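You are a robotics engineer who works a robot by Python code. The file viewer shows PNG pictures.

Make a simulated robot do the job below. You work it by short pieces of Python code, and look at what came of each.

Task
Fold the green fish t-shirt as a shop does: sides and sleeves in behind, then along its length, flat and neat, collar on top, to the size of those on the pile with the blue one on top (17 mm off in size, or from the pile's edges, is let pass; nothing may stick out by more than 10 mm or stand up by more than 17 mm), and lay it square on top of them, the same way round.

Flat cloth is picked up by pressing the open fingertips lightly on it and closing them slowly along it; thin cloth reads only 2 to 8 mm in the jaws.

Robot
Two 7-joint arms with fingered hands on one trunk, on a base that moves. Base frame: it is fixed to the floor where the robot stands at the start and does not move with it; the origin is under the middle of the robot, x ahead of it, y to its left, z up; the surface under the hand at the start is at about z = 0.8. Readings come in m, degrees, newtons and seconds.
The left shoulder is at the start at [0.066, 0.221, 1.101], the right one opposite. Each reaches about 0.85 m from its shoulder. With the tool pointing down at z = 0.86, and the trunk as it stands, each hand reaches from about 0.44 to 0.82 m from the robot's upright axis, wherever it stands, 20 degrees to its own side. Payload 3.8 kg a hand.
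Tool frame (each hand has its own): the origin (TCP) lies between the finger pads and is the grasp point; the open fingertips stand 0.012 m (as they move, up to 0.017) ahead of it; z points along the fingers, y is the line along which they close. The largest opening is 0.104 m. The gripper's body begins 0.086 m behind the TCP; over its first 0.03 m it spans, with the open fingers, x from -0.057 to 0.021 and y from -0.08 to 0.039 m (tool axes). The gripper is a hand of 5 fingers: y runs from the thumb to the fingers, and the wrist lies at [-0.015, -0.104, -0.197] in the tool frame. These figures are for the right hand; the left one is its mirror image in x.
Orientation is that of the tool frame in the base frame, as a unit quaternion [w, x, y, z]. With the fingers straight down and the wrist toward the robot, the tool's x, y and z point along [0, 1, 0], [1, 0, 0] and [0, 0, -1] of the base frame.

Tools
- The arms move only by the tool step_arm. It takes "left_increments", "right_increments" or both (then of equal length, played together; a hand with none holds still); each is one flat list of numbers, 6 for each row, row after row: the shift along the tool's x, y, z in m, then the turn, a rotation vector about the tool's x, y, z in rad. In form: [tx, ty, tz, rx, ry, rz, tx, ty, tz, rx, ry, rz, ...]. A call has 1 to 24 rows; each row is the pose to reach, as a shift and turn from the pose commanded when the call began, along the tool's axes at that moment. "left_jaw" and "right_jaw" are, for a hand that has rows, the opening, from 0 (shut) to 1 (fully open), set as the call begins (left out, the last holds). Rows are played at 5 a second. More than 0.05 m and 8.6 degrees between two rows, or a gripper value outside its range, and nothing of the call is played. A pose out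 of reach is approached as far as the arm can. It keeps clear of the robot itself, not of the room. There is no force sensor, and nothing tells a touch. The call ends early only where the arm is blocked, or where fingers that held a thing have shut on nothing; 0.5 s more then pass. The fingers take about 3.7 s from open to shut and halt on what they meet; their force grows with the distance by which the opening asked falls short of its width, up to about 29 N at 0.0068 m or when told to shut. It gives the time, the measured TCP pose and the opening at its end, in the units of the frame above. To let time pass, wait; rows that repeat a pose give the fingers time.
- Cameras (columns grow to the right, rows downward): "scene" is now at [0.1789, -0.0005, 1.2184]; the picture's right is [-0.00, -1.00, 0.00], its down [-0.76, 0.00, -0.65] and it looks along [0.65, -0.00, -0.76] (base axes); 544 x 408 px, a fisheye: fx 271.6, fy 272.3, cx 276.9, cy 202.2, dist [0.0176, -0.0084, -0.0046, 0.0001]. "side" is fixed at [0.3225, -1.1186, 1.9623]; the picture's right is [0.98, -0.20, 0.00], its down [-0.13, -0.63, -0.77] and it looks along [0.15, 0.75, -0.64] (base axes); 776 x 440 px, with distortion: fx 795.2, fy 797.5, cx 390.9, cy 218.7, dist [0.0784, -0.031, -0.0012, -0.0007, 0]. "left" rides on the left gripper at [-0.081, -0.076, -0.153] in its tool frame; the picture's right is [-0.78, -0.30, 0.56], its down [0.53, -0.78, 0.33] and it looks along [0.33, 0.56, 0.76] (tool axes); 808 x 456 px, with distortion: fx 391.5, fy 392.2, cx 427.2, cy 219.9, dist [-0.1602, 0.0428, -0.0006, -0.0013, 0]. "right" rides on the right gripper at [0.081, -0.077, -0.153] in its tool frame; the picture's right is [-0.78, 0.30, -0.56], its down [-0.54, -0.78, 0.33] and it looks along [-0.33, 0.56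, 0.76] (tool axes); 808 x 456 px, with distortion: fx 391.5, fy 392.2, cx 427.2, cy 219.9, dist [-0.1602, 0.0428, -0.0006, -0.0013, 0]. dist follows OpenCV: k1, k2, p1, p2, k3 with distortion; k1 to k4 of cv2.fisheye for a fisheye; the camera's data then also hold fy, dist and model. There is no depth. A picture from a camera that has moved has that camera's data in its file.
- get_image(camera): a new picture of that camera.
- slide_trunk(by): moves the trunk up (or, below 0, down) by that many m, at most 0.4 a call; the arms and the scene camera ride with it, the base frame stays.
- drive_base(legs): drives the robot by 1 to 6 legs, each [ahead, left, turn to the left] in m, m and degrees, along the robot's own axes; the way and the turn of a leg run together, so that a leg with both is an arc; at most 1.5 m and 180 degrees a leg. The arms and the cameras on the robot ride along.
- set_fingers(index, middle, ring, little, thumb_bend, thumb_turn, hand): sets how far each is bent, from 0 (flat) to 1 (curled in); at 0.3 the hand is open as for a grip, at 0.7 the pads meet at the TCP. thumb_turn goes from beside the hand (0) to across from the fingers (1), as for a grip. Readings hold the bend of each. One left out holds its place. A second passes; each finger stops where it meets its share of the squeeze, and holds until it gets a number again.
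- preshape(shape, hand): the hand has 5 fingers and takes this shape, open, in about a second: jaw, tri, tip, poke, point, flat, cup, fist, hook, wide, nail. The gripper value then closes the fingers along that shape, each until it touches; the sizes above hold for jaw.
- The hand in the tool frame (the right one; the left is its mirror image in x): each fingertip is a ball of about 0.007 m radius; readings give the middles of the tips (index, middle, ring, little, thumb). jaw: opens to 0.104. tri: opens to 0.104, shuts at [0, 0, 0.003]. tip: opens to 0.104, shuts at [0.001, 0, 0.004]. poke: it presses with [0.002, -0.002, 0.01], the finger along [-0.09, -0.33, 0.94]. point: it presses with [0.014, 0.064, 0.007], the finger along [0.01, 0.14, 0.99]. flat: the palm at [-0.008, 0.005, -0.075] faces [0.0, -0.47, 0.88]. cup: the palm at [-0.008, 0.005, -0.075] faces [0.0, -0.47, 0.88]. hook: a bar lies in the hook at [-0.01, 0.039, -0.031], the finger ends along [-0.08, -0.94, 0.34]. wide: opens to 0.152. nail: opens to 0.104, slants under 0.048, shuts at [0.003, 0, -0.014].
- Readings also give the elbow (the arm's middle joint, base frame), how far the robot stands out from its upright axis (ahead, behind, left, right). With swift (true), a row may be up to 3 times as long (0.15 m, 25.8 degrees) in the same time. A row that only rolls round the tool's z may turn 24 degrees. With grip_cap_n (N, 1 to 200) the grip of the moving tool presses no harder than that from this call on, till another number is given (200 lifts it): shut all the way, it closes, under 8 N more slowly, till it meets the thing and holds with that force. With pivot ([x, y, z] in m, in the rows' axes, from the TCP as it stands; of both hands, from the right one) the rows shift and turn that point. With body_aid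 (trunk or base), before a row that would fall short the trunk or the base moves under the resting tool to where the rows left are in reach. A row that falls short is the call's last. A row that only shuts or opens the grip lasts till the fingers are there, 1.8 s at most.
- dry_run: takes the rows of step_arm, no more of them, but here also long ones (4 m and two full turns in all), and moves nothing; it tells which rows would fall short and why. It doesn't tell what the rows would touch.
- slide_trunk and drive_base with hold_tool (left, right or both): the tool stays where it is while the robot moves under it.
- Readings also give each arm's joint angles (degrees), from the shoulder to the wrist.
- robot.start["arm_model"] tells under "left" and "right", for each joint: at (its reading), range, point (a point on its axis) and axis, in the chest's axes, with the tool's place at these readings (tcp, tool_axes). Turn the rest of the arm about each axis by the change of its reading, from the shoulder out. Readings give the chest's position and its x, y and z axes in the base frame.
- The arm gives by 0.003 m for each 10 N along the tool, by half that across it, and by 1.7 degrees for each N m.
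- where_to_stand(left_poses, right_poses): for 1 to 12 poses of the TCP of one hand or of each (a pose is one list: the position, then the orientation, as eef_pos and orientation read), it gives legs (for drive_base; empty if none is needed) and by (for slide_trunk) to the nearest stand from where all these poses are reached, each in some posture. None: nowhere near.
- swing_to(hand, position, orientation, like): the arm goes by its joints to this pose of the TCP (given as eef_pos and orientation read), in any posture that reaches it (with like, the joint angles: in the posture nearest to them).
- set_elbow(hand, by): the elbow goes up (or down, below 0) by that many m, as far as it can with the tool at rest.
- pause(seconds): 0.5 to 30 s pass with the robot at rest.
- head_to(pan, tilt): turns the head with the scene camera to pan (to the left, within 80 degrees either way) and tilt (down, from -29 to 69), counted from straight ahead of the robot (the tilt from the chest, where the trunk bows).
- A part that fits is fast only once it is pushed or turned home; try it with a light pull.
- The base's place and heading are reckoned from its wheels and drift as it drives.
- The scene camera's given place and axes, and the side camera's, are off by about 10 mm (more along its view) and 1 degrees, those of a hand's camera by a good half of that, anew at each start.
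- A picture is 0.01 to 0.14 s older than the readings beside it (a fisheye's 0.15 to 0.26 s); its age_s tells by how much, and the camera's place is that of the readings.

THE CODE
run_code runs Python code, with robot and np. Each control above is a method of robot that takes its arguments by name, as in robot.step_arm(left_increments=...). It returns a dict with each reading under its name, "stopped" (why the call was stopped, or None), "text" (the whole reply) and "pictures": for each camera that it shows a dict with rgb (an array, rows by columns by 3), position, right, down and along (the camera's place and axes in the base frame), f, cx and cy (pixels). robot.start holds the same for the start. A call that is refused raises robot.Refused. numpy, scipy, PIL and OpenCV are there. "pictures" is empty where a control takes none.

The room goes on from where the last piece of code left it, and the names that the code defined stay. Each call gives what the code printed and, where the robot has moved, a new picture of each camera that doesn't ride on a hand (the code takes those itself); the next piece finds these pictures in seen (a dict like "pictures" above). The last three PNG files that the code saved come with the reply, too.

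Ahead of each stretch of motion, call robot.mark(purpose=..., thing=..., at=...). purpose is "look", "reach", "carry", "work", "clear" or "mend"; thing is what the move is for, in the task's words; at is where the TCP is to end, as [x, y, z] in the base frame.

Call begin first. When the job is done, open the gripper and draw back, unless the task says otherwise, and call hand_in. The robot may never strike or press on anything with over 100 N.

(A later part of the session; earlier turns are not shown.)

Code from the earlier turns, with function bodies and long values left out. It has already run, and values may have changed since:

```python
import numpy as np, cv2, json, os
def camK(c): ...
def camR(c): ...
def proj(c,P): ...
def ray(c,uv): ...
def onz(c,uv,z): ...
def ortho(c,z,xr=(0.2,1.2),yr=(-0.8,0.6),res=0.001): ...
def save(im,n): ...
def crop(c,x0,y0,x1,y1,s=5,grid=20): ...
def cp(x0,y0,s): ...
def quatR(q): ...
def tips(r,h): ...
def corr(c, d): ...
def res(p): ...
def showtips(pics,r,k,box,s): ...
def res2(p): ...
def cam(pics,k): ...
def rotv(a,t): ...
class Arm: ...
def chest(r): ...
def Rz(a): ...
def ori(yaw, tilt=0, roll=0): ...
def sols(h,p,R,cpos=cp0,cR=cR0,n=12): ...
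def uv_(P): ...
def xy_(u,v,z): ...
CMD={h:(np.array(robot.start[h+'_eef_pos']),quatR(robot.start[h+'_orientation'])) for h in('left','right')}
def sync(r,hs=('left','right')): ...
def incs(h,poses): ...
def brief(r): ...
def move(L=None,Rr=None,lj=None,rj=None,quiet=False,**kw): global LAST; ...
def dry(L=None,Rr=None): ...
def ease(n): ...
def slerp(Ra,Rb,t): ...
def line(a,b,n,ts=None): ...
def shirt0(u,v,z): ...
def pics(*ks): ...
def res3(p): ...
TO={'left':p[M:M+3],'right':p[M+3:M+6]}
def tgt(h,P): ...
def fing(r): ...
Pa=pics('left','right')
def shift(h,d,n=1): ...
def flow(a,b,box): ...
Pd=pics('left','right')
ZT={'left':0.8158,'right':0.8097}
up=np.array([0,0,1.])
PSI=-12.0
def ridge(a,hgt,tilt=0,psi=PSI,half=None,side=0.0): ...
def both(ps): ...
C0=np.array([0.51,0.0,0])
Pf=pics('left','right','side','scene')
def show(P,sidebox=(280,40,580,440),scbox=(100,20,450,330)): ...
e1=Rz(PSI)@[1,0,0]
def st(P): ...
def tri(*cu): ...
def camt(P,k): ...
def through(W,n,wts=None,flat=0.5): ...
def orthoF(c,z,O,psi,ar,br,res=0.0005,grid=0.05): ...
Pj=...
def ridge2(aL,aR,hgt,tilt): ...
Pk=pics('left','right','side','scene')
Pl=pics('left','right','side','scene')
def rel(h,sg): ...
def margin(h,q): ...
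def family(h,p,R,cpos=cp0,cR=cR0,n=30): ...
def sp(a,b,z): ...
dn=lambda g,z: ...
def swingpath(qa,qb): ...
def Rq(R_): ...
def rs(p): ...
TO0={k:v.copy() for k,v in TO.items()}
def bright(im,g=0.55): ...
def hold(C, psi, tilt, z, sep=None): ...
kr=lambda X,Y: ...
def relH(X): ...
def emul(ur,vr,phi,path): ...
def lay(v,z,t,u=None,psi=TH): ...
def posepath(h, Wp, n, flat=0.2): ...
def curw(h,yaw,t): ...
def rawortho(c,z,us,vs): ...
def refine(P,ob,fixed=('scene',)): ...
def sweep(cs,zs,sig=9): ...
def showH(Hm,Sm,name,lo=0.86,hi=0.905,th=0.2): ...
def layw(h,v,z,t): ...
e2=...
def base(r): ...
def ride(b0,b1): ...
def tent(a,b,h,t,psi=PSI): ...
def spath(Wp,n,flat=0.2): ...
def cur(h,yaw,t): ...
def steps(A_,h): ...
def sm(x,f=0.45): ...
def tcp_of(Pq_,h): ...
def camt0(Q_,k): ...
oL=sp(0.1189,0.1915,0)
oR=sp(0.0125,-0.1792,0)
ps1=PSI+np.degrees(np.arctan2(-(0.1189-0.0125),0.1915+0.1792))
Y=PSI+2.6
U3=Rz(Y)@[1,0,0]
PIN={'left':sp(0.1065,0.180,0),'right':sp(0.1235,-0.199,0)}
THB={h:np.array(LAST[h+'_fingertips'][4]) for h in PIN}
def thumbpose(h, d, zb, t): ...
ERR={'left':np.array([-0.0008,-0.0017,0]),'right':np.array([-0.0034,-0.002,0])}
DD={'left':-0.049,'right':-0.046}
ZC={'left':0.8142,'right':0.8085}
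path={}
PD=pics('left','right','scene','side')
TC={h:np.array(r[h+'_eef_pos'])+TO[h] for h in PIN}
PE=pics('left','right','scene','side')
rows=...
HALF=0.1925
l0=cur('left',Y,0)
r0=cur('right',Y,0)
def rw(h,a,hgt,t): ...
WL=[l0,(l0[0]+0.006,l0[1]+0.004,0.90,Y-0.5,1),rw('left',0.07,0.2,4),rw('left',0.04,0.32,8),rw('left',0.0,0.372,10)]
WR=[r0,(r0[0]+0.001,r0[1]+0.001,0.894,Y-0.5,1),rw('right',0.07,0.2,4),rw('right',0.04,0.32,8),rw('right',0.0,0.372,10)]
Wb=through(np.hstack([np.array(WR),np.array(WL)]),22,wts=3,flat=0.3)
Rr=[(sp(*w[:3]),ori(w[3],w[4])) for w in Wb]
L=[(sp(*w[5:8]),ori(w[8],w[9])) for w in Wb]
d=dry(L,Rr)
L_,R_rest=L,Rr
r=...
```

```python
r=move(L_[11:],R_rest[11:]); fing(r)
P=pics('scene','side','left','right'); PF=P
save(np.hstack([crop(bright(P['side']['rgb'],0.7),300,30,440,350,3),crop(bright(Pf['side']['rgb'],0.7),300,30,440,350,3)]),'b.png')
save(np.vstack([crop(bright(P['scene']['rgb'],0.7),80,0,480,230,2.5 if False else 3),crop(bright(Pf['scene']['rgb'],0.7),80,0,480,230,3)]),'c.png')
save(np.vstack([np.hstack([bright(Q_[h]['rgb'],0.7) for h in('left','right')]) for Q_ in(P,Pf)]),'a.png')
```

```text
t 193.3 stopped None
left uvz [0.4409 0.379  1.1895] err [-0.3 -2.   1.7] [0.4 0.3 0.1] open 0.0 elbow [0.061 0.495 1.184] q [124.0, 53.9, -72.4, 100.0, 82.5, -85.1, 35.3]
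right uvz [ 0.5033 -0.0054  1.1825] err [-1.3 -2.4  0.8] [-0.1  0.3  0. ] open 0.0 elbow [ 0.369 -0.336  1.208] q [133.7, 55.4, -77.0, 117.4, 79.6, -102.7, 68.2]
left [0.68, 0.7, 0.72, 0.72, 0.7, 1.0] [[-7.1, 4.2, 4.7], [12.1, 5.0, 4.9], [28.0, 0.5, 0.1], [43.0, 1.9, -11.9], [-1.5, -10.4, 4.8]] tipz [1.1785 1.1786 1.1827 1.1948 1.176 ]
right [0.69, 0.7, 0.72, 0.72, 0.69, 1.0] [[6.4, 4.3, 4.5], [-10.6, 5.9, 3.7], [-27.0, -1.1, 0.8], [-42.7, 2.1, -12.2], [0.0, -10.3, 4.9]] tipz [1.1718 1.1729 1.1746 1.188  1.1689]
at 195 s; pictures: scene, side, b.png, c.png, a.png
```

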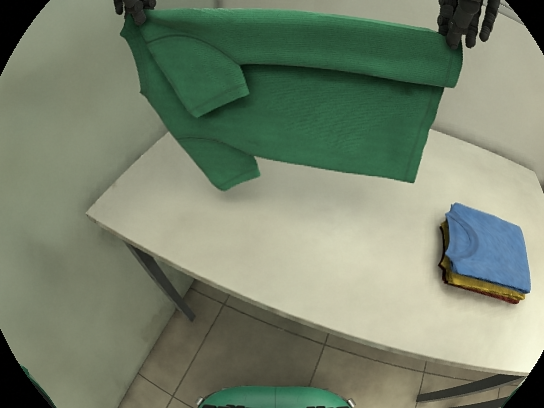

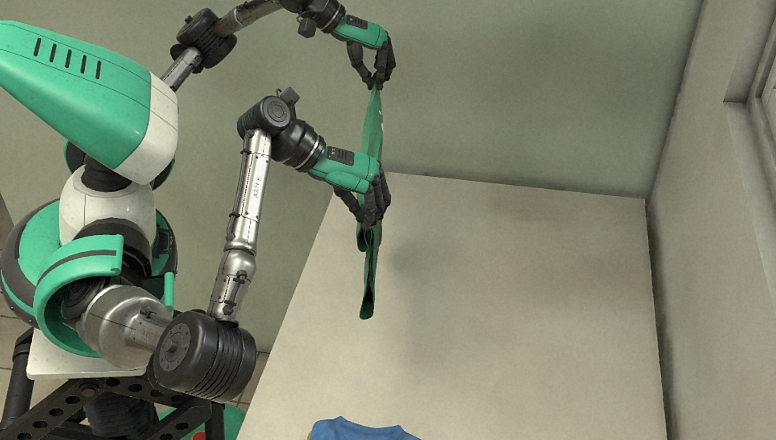

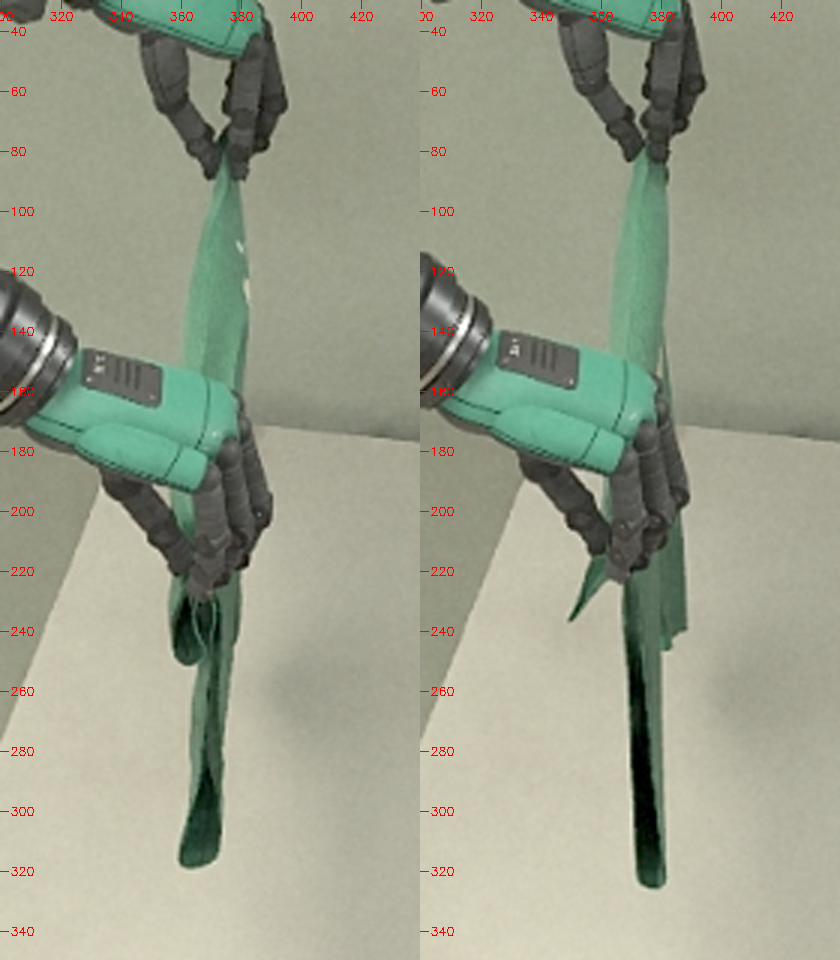

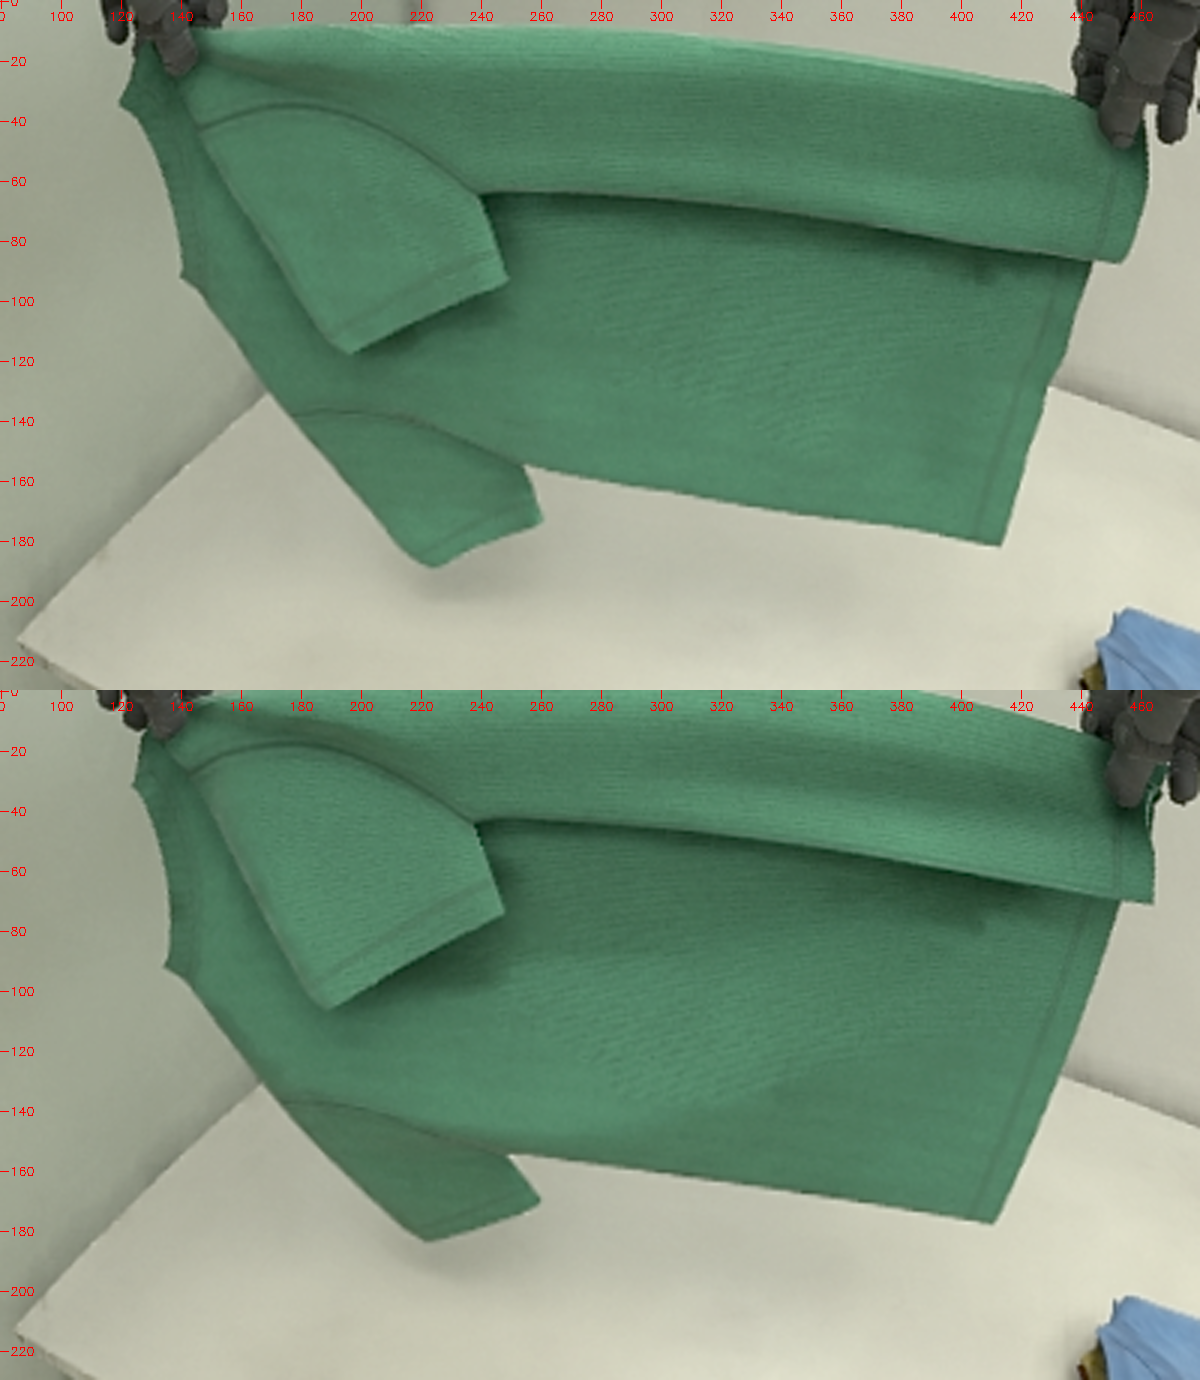

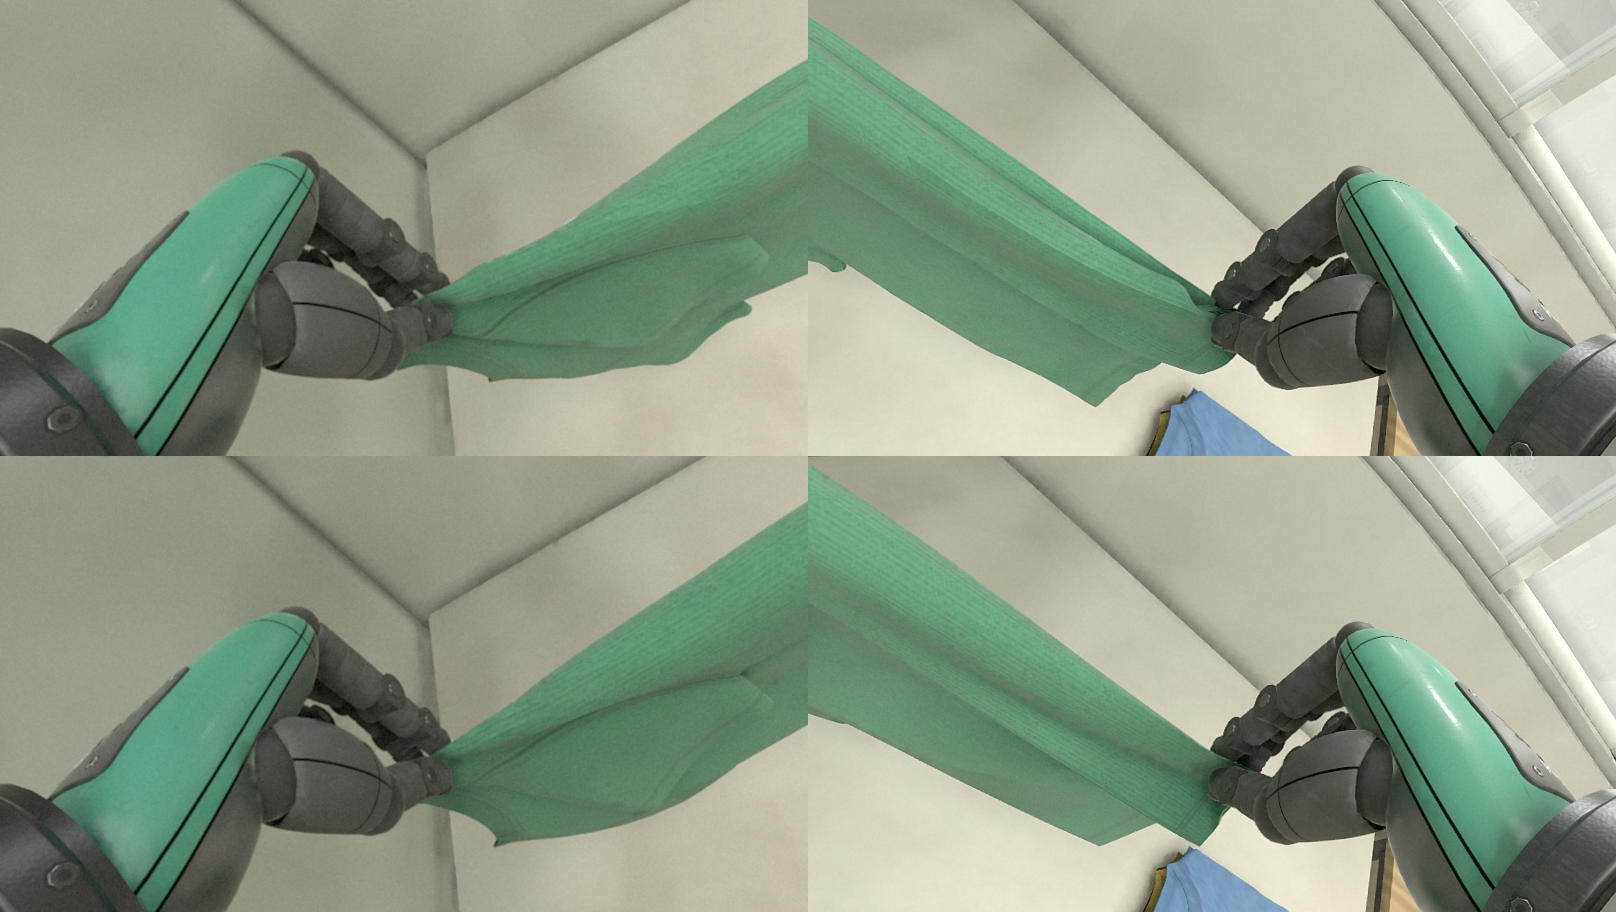

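```python
save(np.hstack([crop(bright(P['side']['rgb'],0.55),345,200,395,330,9),crop(bright(Pf['side']['rgb'],0.55),345,200,395,330,9)]),'b.png')
save(np.vstack([crop(bright(P['right']['rgb'],0.7),150,140,470,420,3),crop(bright(Pf['right']['rgb'],0.7),150,140,470,420,3)]),'a.png')
for nm,Q_,cf,obs_ in(('now',P,camt,{'hemB':[('scene',(413,181.5)),('right',(288,406)),('side',(366,318))],'hemA':[('scene',(454,86.5)),('right',(392,374)),('side',(362,250))],'sleeveB':[('scene',(224,188)),('left',(672,364))],'sleeveA':[('scene',(196,117)),('left',(650,333))]}),
   ('first',Pf,camt0,{'hemB':[('scene',(411,177)),('right',(292,389)),('side',(377,325))],'hemA':[('scene',(464,71)),('right',(393,390)),('side',(350,237))],'sleeveB':[('scene',(222,183.5)),('left',(668,343))],'sleeveA':[('scene',(189,106)),('left',(652,354))]})):
    for n,ob in obs_.items():
        X,e=tri(*[(cf(Q_,k),uv) for k,uv in ob]); print(nm,n,st(X),round(e,4))
    print([st(tcp_of(Q_,h)[0]+TO0[h]) for h in('left','right')])
```

```text
now hemB [-0.0147 -0.2112  0.1676] 0.0054
now hemA [-0.0142 -0.2163  0.3271] 0.003
now sleeveB [-0.0031  0.1095  0.0626] 0.007
now sleeveA [-0.0156  0.1173  0.2278] 0.0031
[array([2.000e-04, 1.905e-01, 3.871e-01]), array([-0.0008, -0.1951,  0.3847])]
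first hemB [ 0.0064 -0.2137  0.1553] 0.0024
first hemA [-0.0298 -0.212   0.352 ] 0.0017
first sleeveB [0.017  0.1126 0.0577] 0.0031
first sleeveA [-0.0289  0.1229  0.2506] 0.0008
[array([-0.0004,  0.1942,  0.3987]), array([-0.0005, -0.1935,  0.3966])]
at 195 s; pictures: b.png, a.png
```

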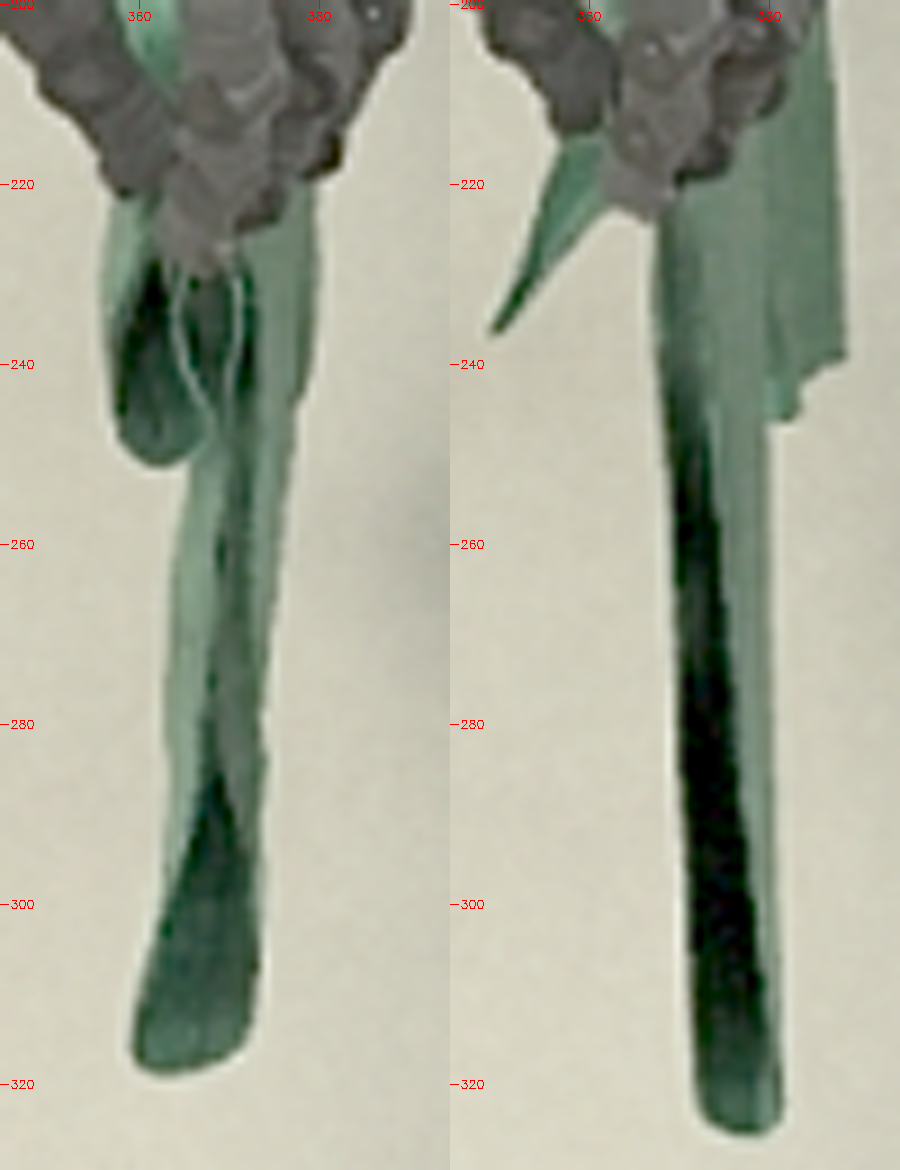

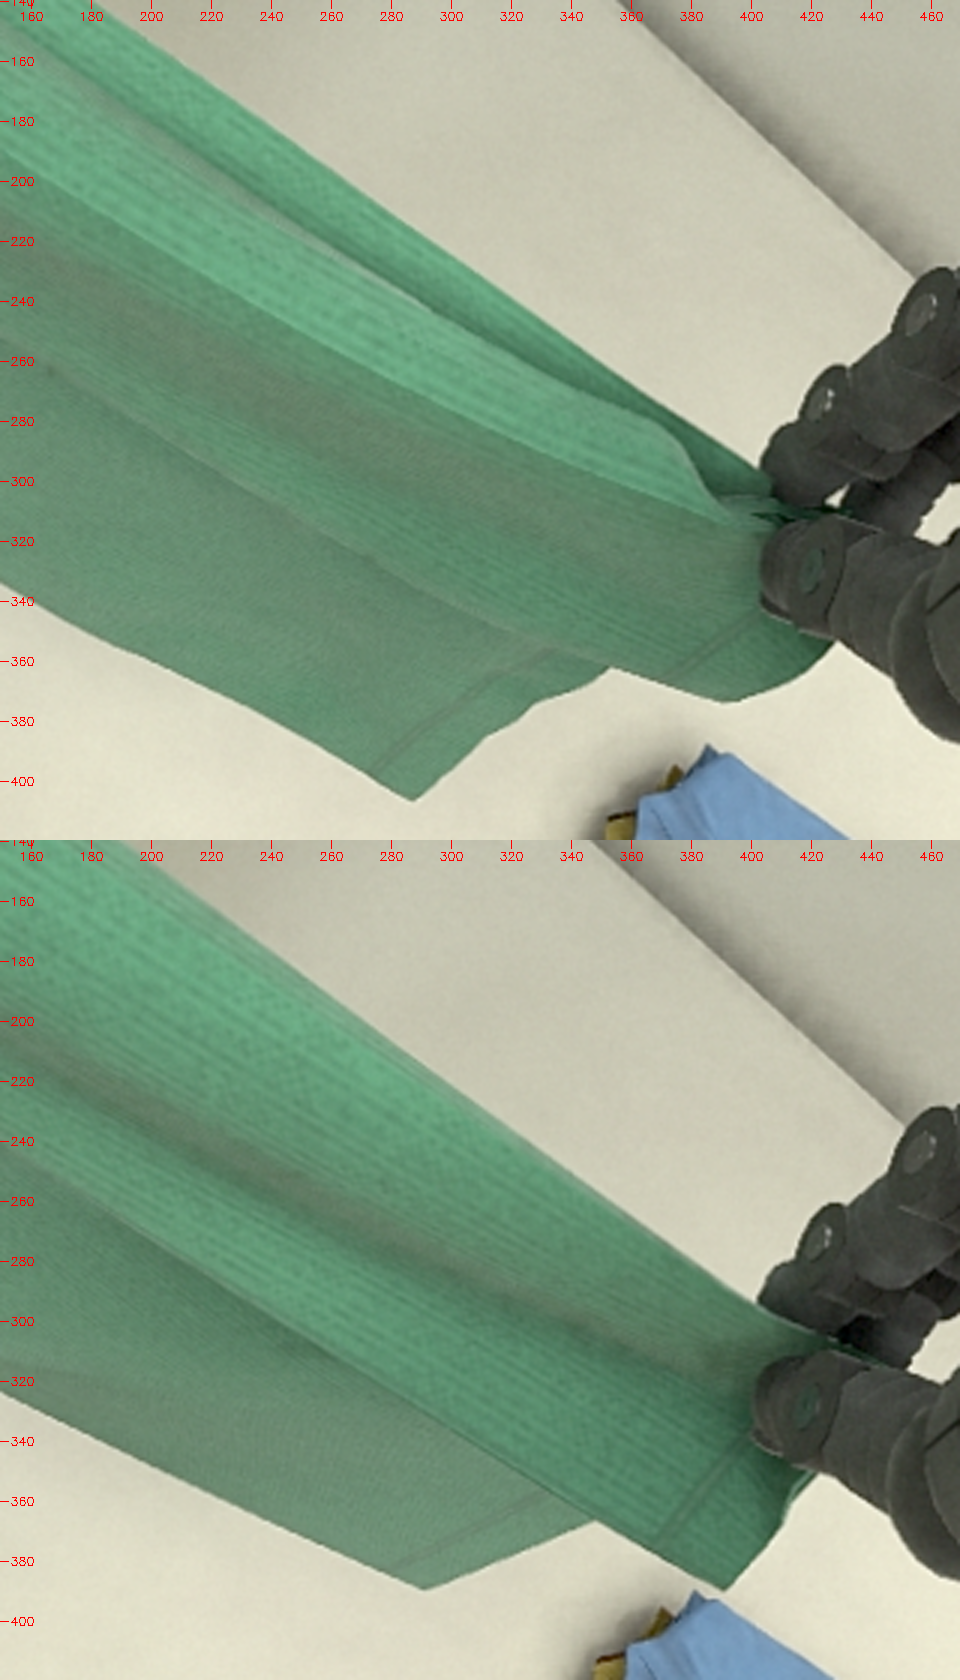

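```python
def ridge3(aL,hL,aR,hR,tilt):
    psi=PSI-np.degrees(np.arctan2(aL-aR,2*HALF)); hf=np.sqrt(HALF**2-((aL-aR)/2)**2-((hL-hR)/2)**2); out=[]
    for h,sg,a,hh in(('left',1,aL,hL),('right',-1,aR,hR)):
        p=C0+a*e1+sg*hf*e2-TO[h]; p[2]=ZT[h]+hh; out.append((p,ori(psi,tilt)))
    return out
W=[(0.0,0.372,0.0,0.372,10),(0.004,0.328,0.004,0.327,10),(0.029,0.301,0.029,0.298,10),(0.115,0.222,0.115,0.216,15),(0.222,0.152,0.222,0.145,25)]
L,Rr=both([ridge3(*w) for w in through(W,20,flat=0.3)])
d=dry(L,Rr)
if 'short' not in d['text']:
    r=move(L,Rr)
    P=pics('scene','side','left','right'); PG=P
    save(np.hstack([crop(bright(Q_['side']['rgb'],0.6),370,150,530,400,4) for Q_ in(P,Pj)]),'b.png')
    save(np.vstack([bright(orthoF(c_,0.806,C0,PSI,(0.0,0.28),(-0.26,0.28),res=0.0005,grid=0.02),0.7) for c_ in(camt(P,'scene'),camt0(Pj,'scene'))]),'c.png')
    save(np.vstack([np.hstack([bright(Q_[h]['rgb'],0.7) for h in('left','right')]) for Q_ in(P,Pj)]),'a.png')
```

```text
every row is in reach
left fingertips at the last pose, as now bent (base frame): [[0.771, 0.134, 0.967], [0.776, 0.152, 0.967], [0.773, 0.169, 0.969], [0.773, 0.184, 0.981], [0.76, 0.142, 0.962]]
right fingertips at the last pose, as now bent (base frame): [[0.688, -0.234, 0.951], [0.685, -0.251, 0.952], [0.675, -0.265, 0.953], [0.669, -0.28, 0.966], [0.673, -0.237, 0.946]]
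t 199.0 stopped None
left uvz [0.6601 0.4165 0.969 ] err [ 0.1 -2.5  1.2] [-0.   0.   0.1] open 0.0 elbow [0.158 0.458 1.091] q [98.1, 36.3, -84.5, 73.4, 50.1, -39.2, 42.2]
right uvz [0.7212 0.0312 0.9533] err [-2.6 -3.2 -1.4] [ 0.1  0.5 -0.1] open 0.0 elbow [ 0.407 -0.31   1.112] q [105.3, 52.5, -97.0, 100.6, 32.0, -61.7, 78.6]
at 200 s; pictures: scene, side, b.png, c.png, a.png
```

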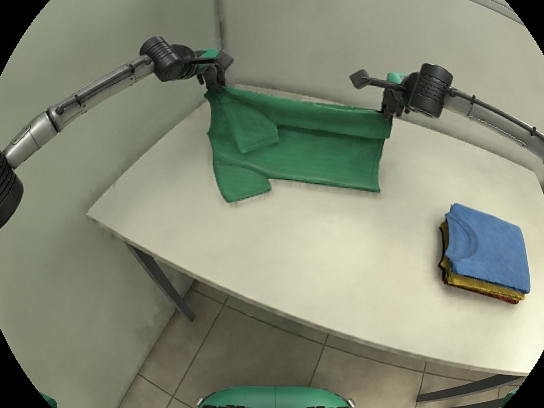

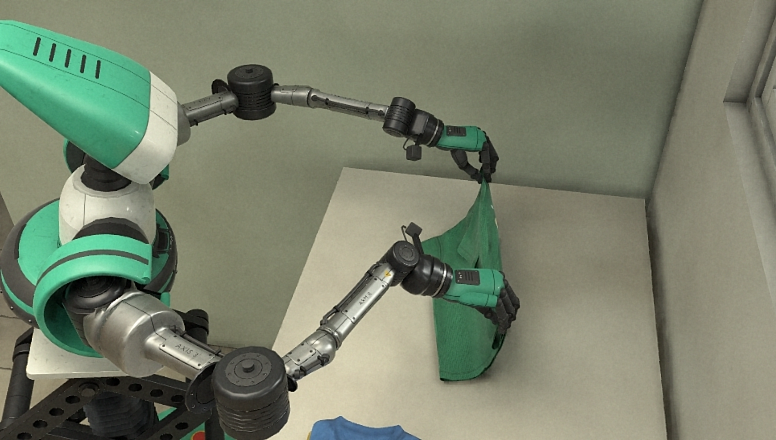

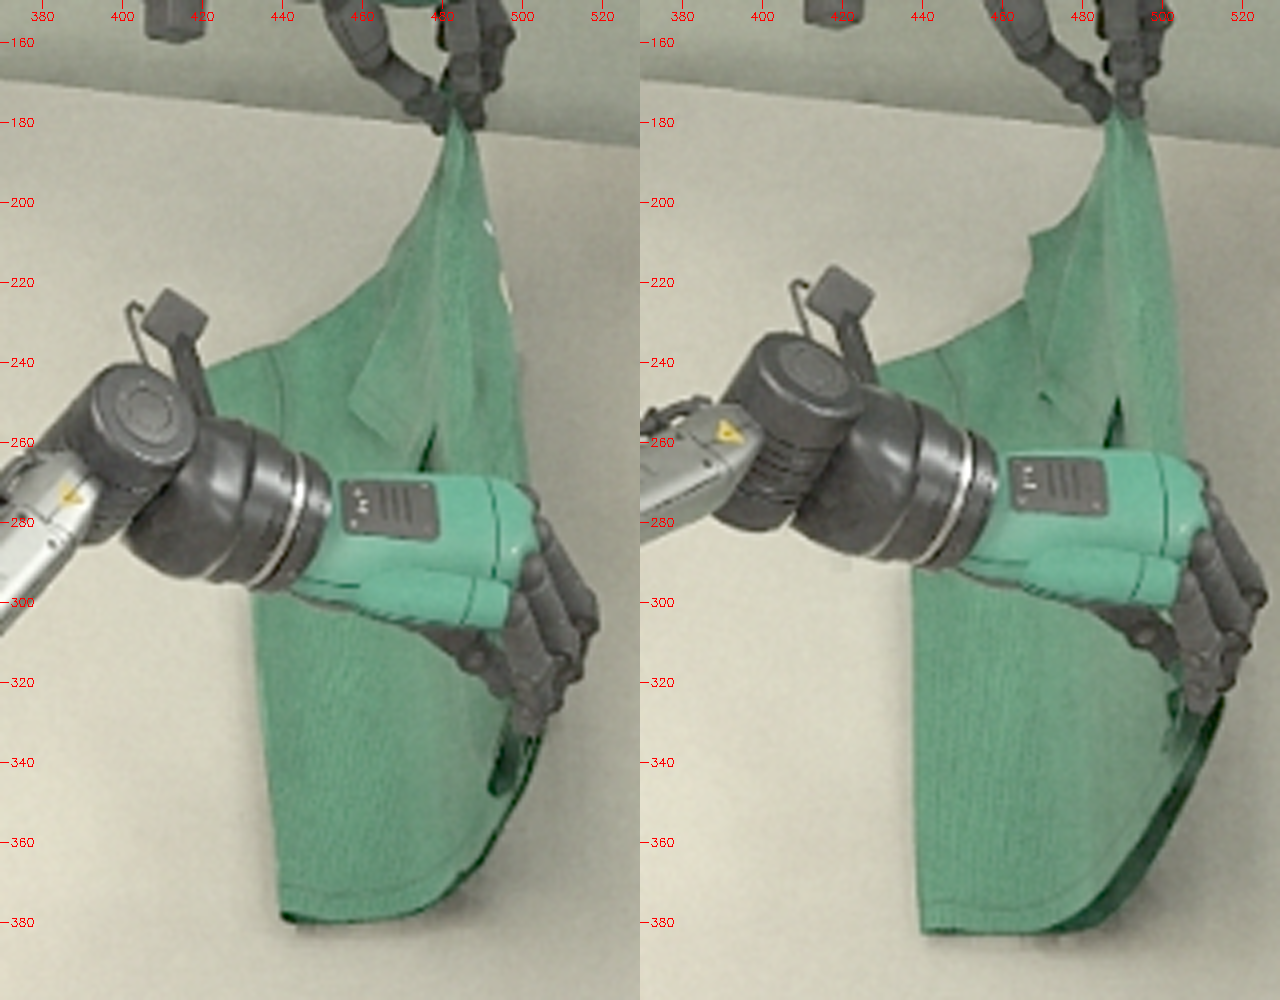

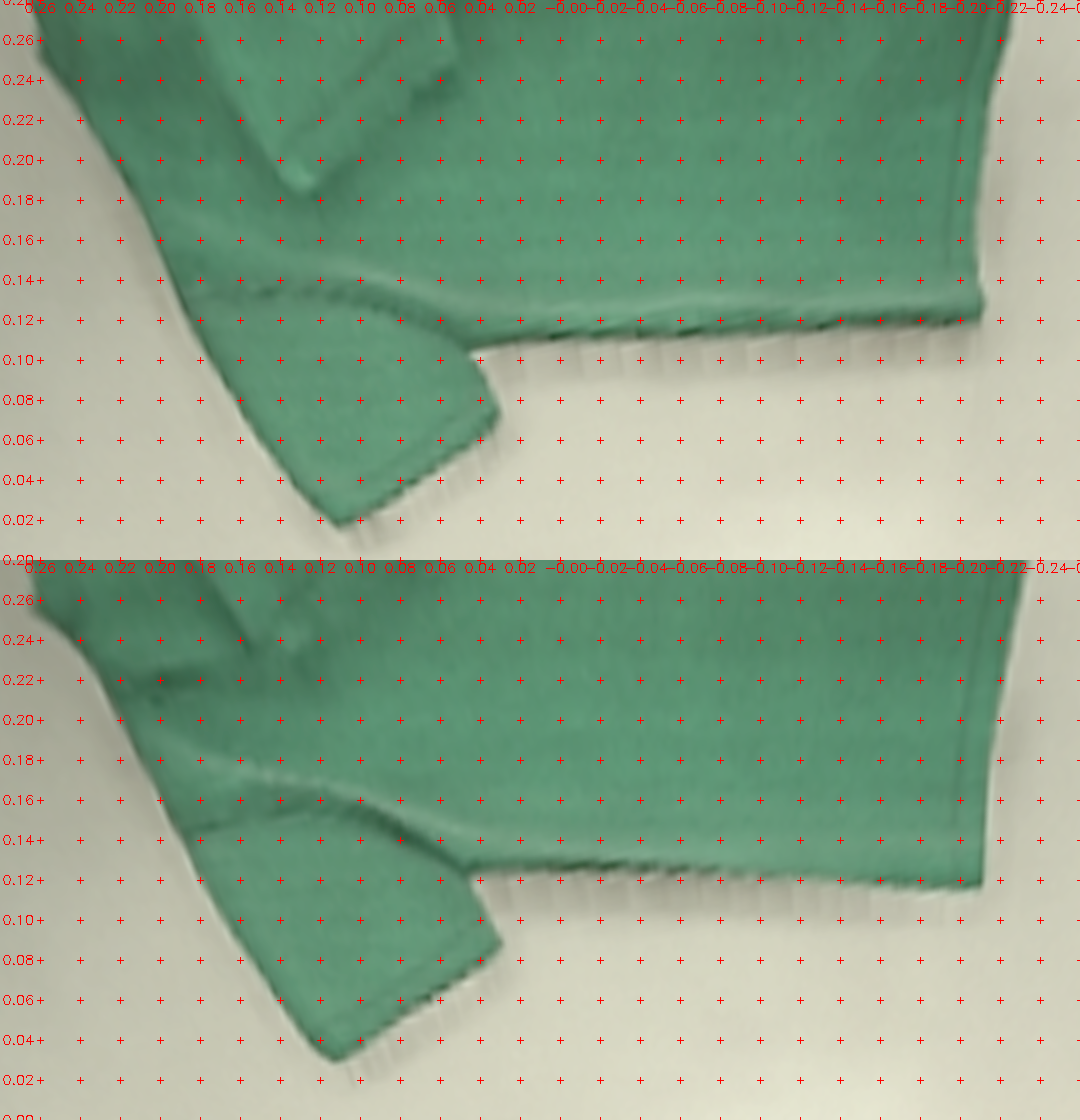

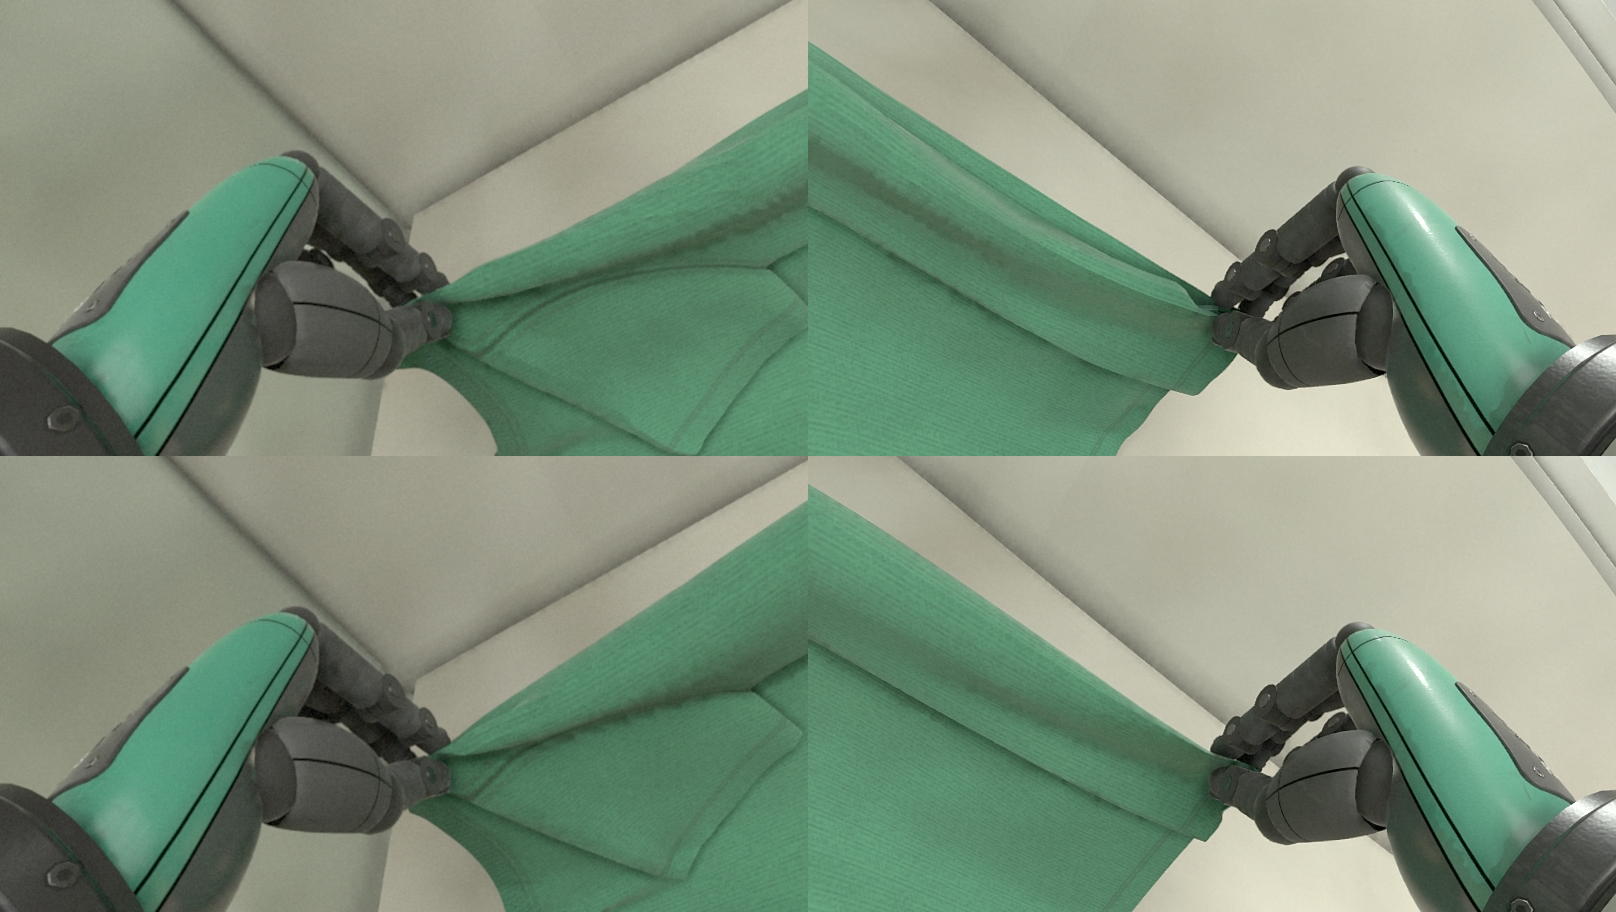

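```python
W=[(0.222,0.152,0.222,0.145,25),(0.19,0.142,0.203,0.136,31),(0.153,0.128,0.172,0.123,39),(0.113,0.112,0.135,0.107,47),(0.073,0.086,0.097,0.081,51)]
L,Rr=both([ridge3(*w) for w in through(W,15,flat=0.3)])
d=dry(L,Rr)
if 'short' not in d['text']:
    r=move(L,Rr)
    P=pics('scene','side','left','right'); PH=P
    save(np.vstack([bright(orthoF(c_,0.81,C0,PSI,(0.0,0.24),(-0.26,0.28),res=0.0005,grid=0.02),0.7) for c_ in(camt(P,'side'),camt0(Pk,'side'),camt0(Pl,'side'))]),'b.png')
    save(np.vstack([crop(bright(Q_['scene']['rgb'],0.7),150,80,430,250,4) for Q_ in(P,Pl)]),'c.png')
    save(np.vstack([np.hstack([bright(Q_[h]['rgb'],0.7) for h in('left','right')]) for Q_ in(P,Pl)]),'a.png')
```

```text
every row is in reach
left fingertips at the last pose, as now bent (base frame): [[0.627, 0.164, 0.905], [0.63, 0.183, 0.905], [0.625, 0.2, 0.904], [0.62, 0.216, 0.913], [0.618, 0.172, 0.894]]
right fingertips at the last pose, as now bent (base frame): [[0.566, -0.207, 0.891], [0.564, -0.224, 0.891], [0.554, -0.239, 0.889], [0.544, -0.253, 0.9], [0.554, -0.212, 0.88]]
t 202.9 stopped None
left uvz [0.5123 0.3916 0.9042] err [-0.6 -1.3  2.4] [ 0.1  0.4 -0.1] open 0.0 elbow [0.008 0.504 1.011] q [63.9, 62.9, -75.0, 117.0, -28.7, -45.6, 100.1]
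right uvz [0.597  0.0108 0.8908] err [-3.3 -2.4  0.1] [ 0.1  0.4 -0.4] open 0.0 elbow [ 0.372 -0.359  1.056] q [87.8, 63.1, -108.6, 128.5, -26.1, -79.2, 109.3]
at 204 s; pictures: scene, side, b.png, c.png, a.png
```

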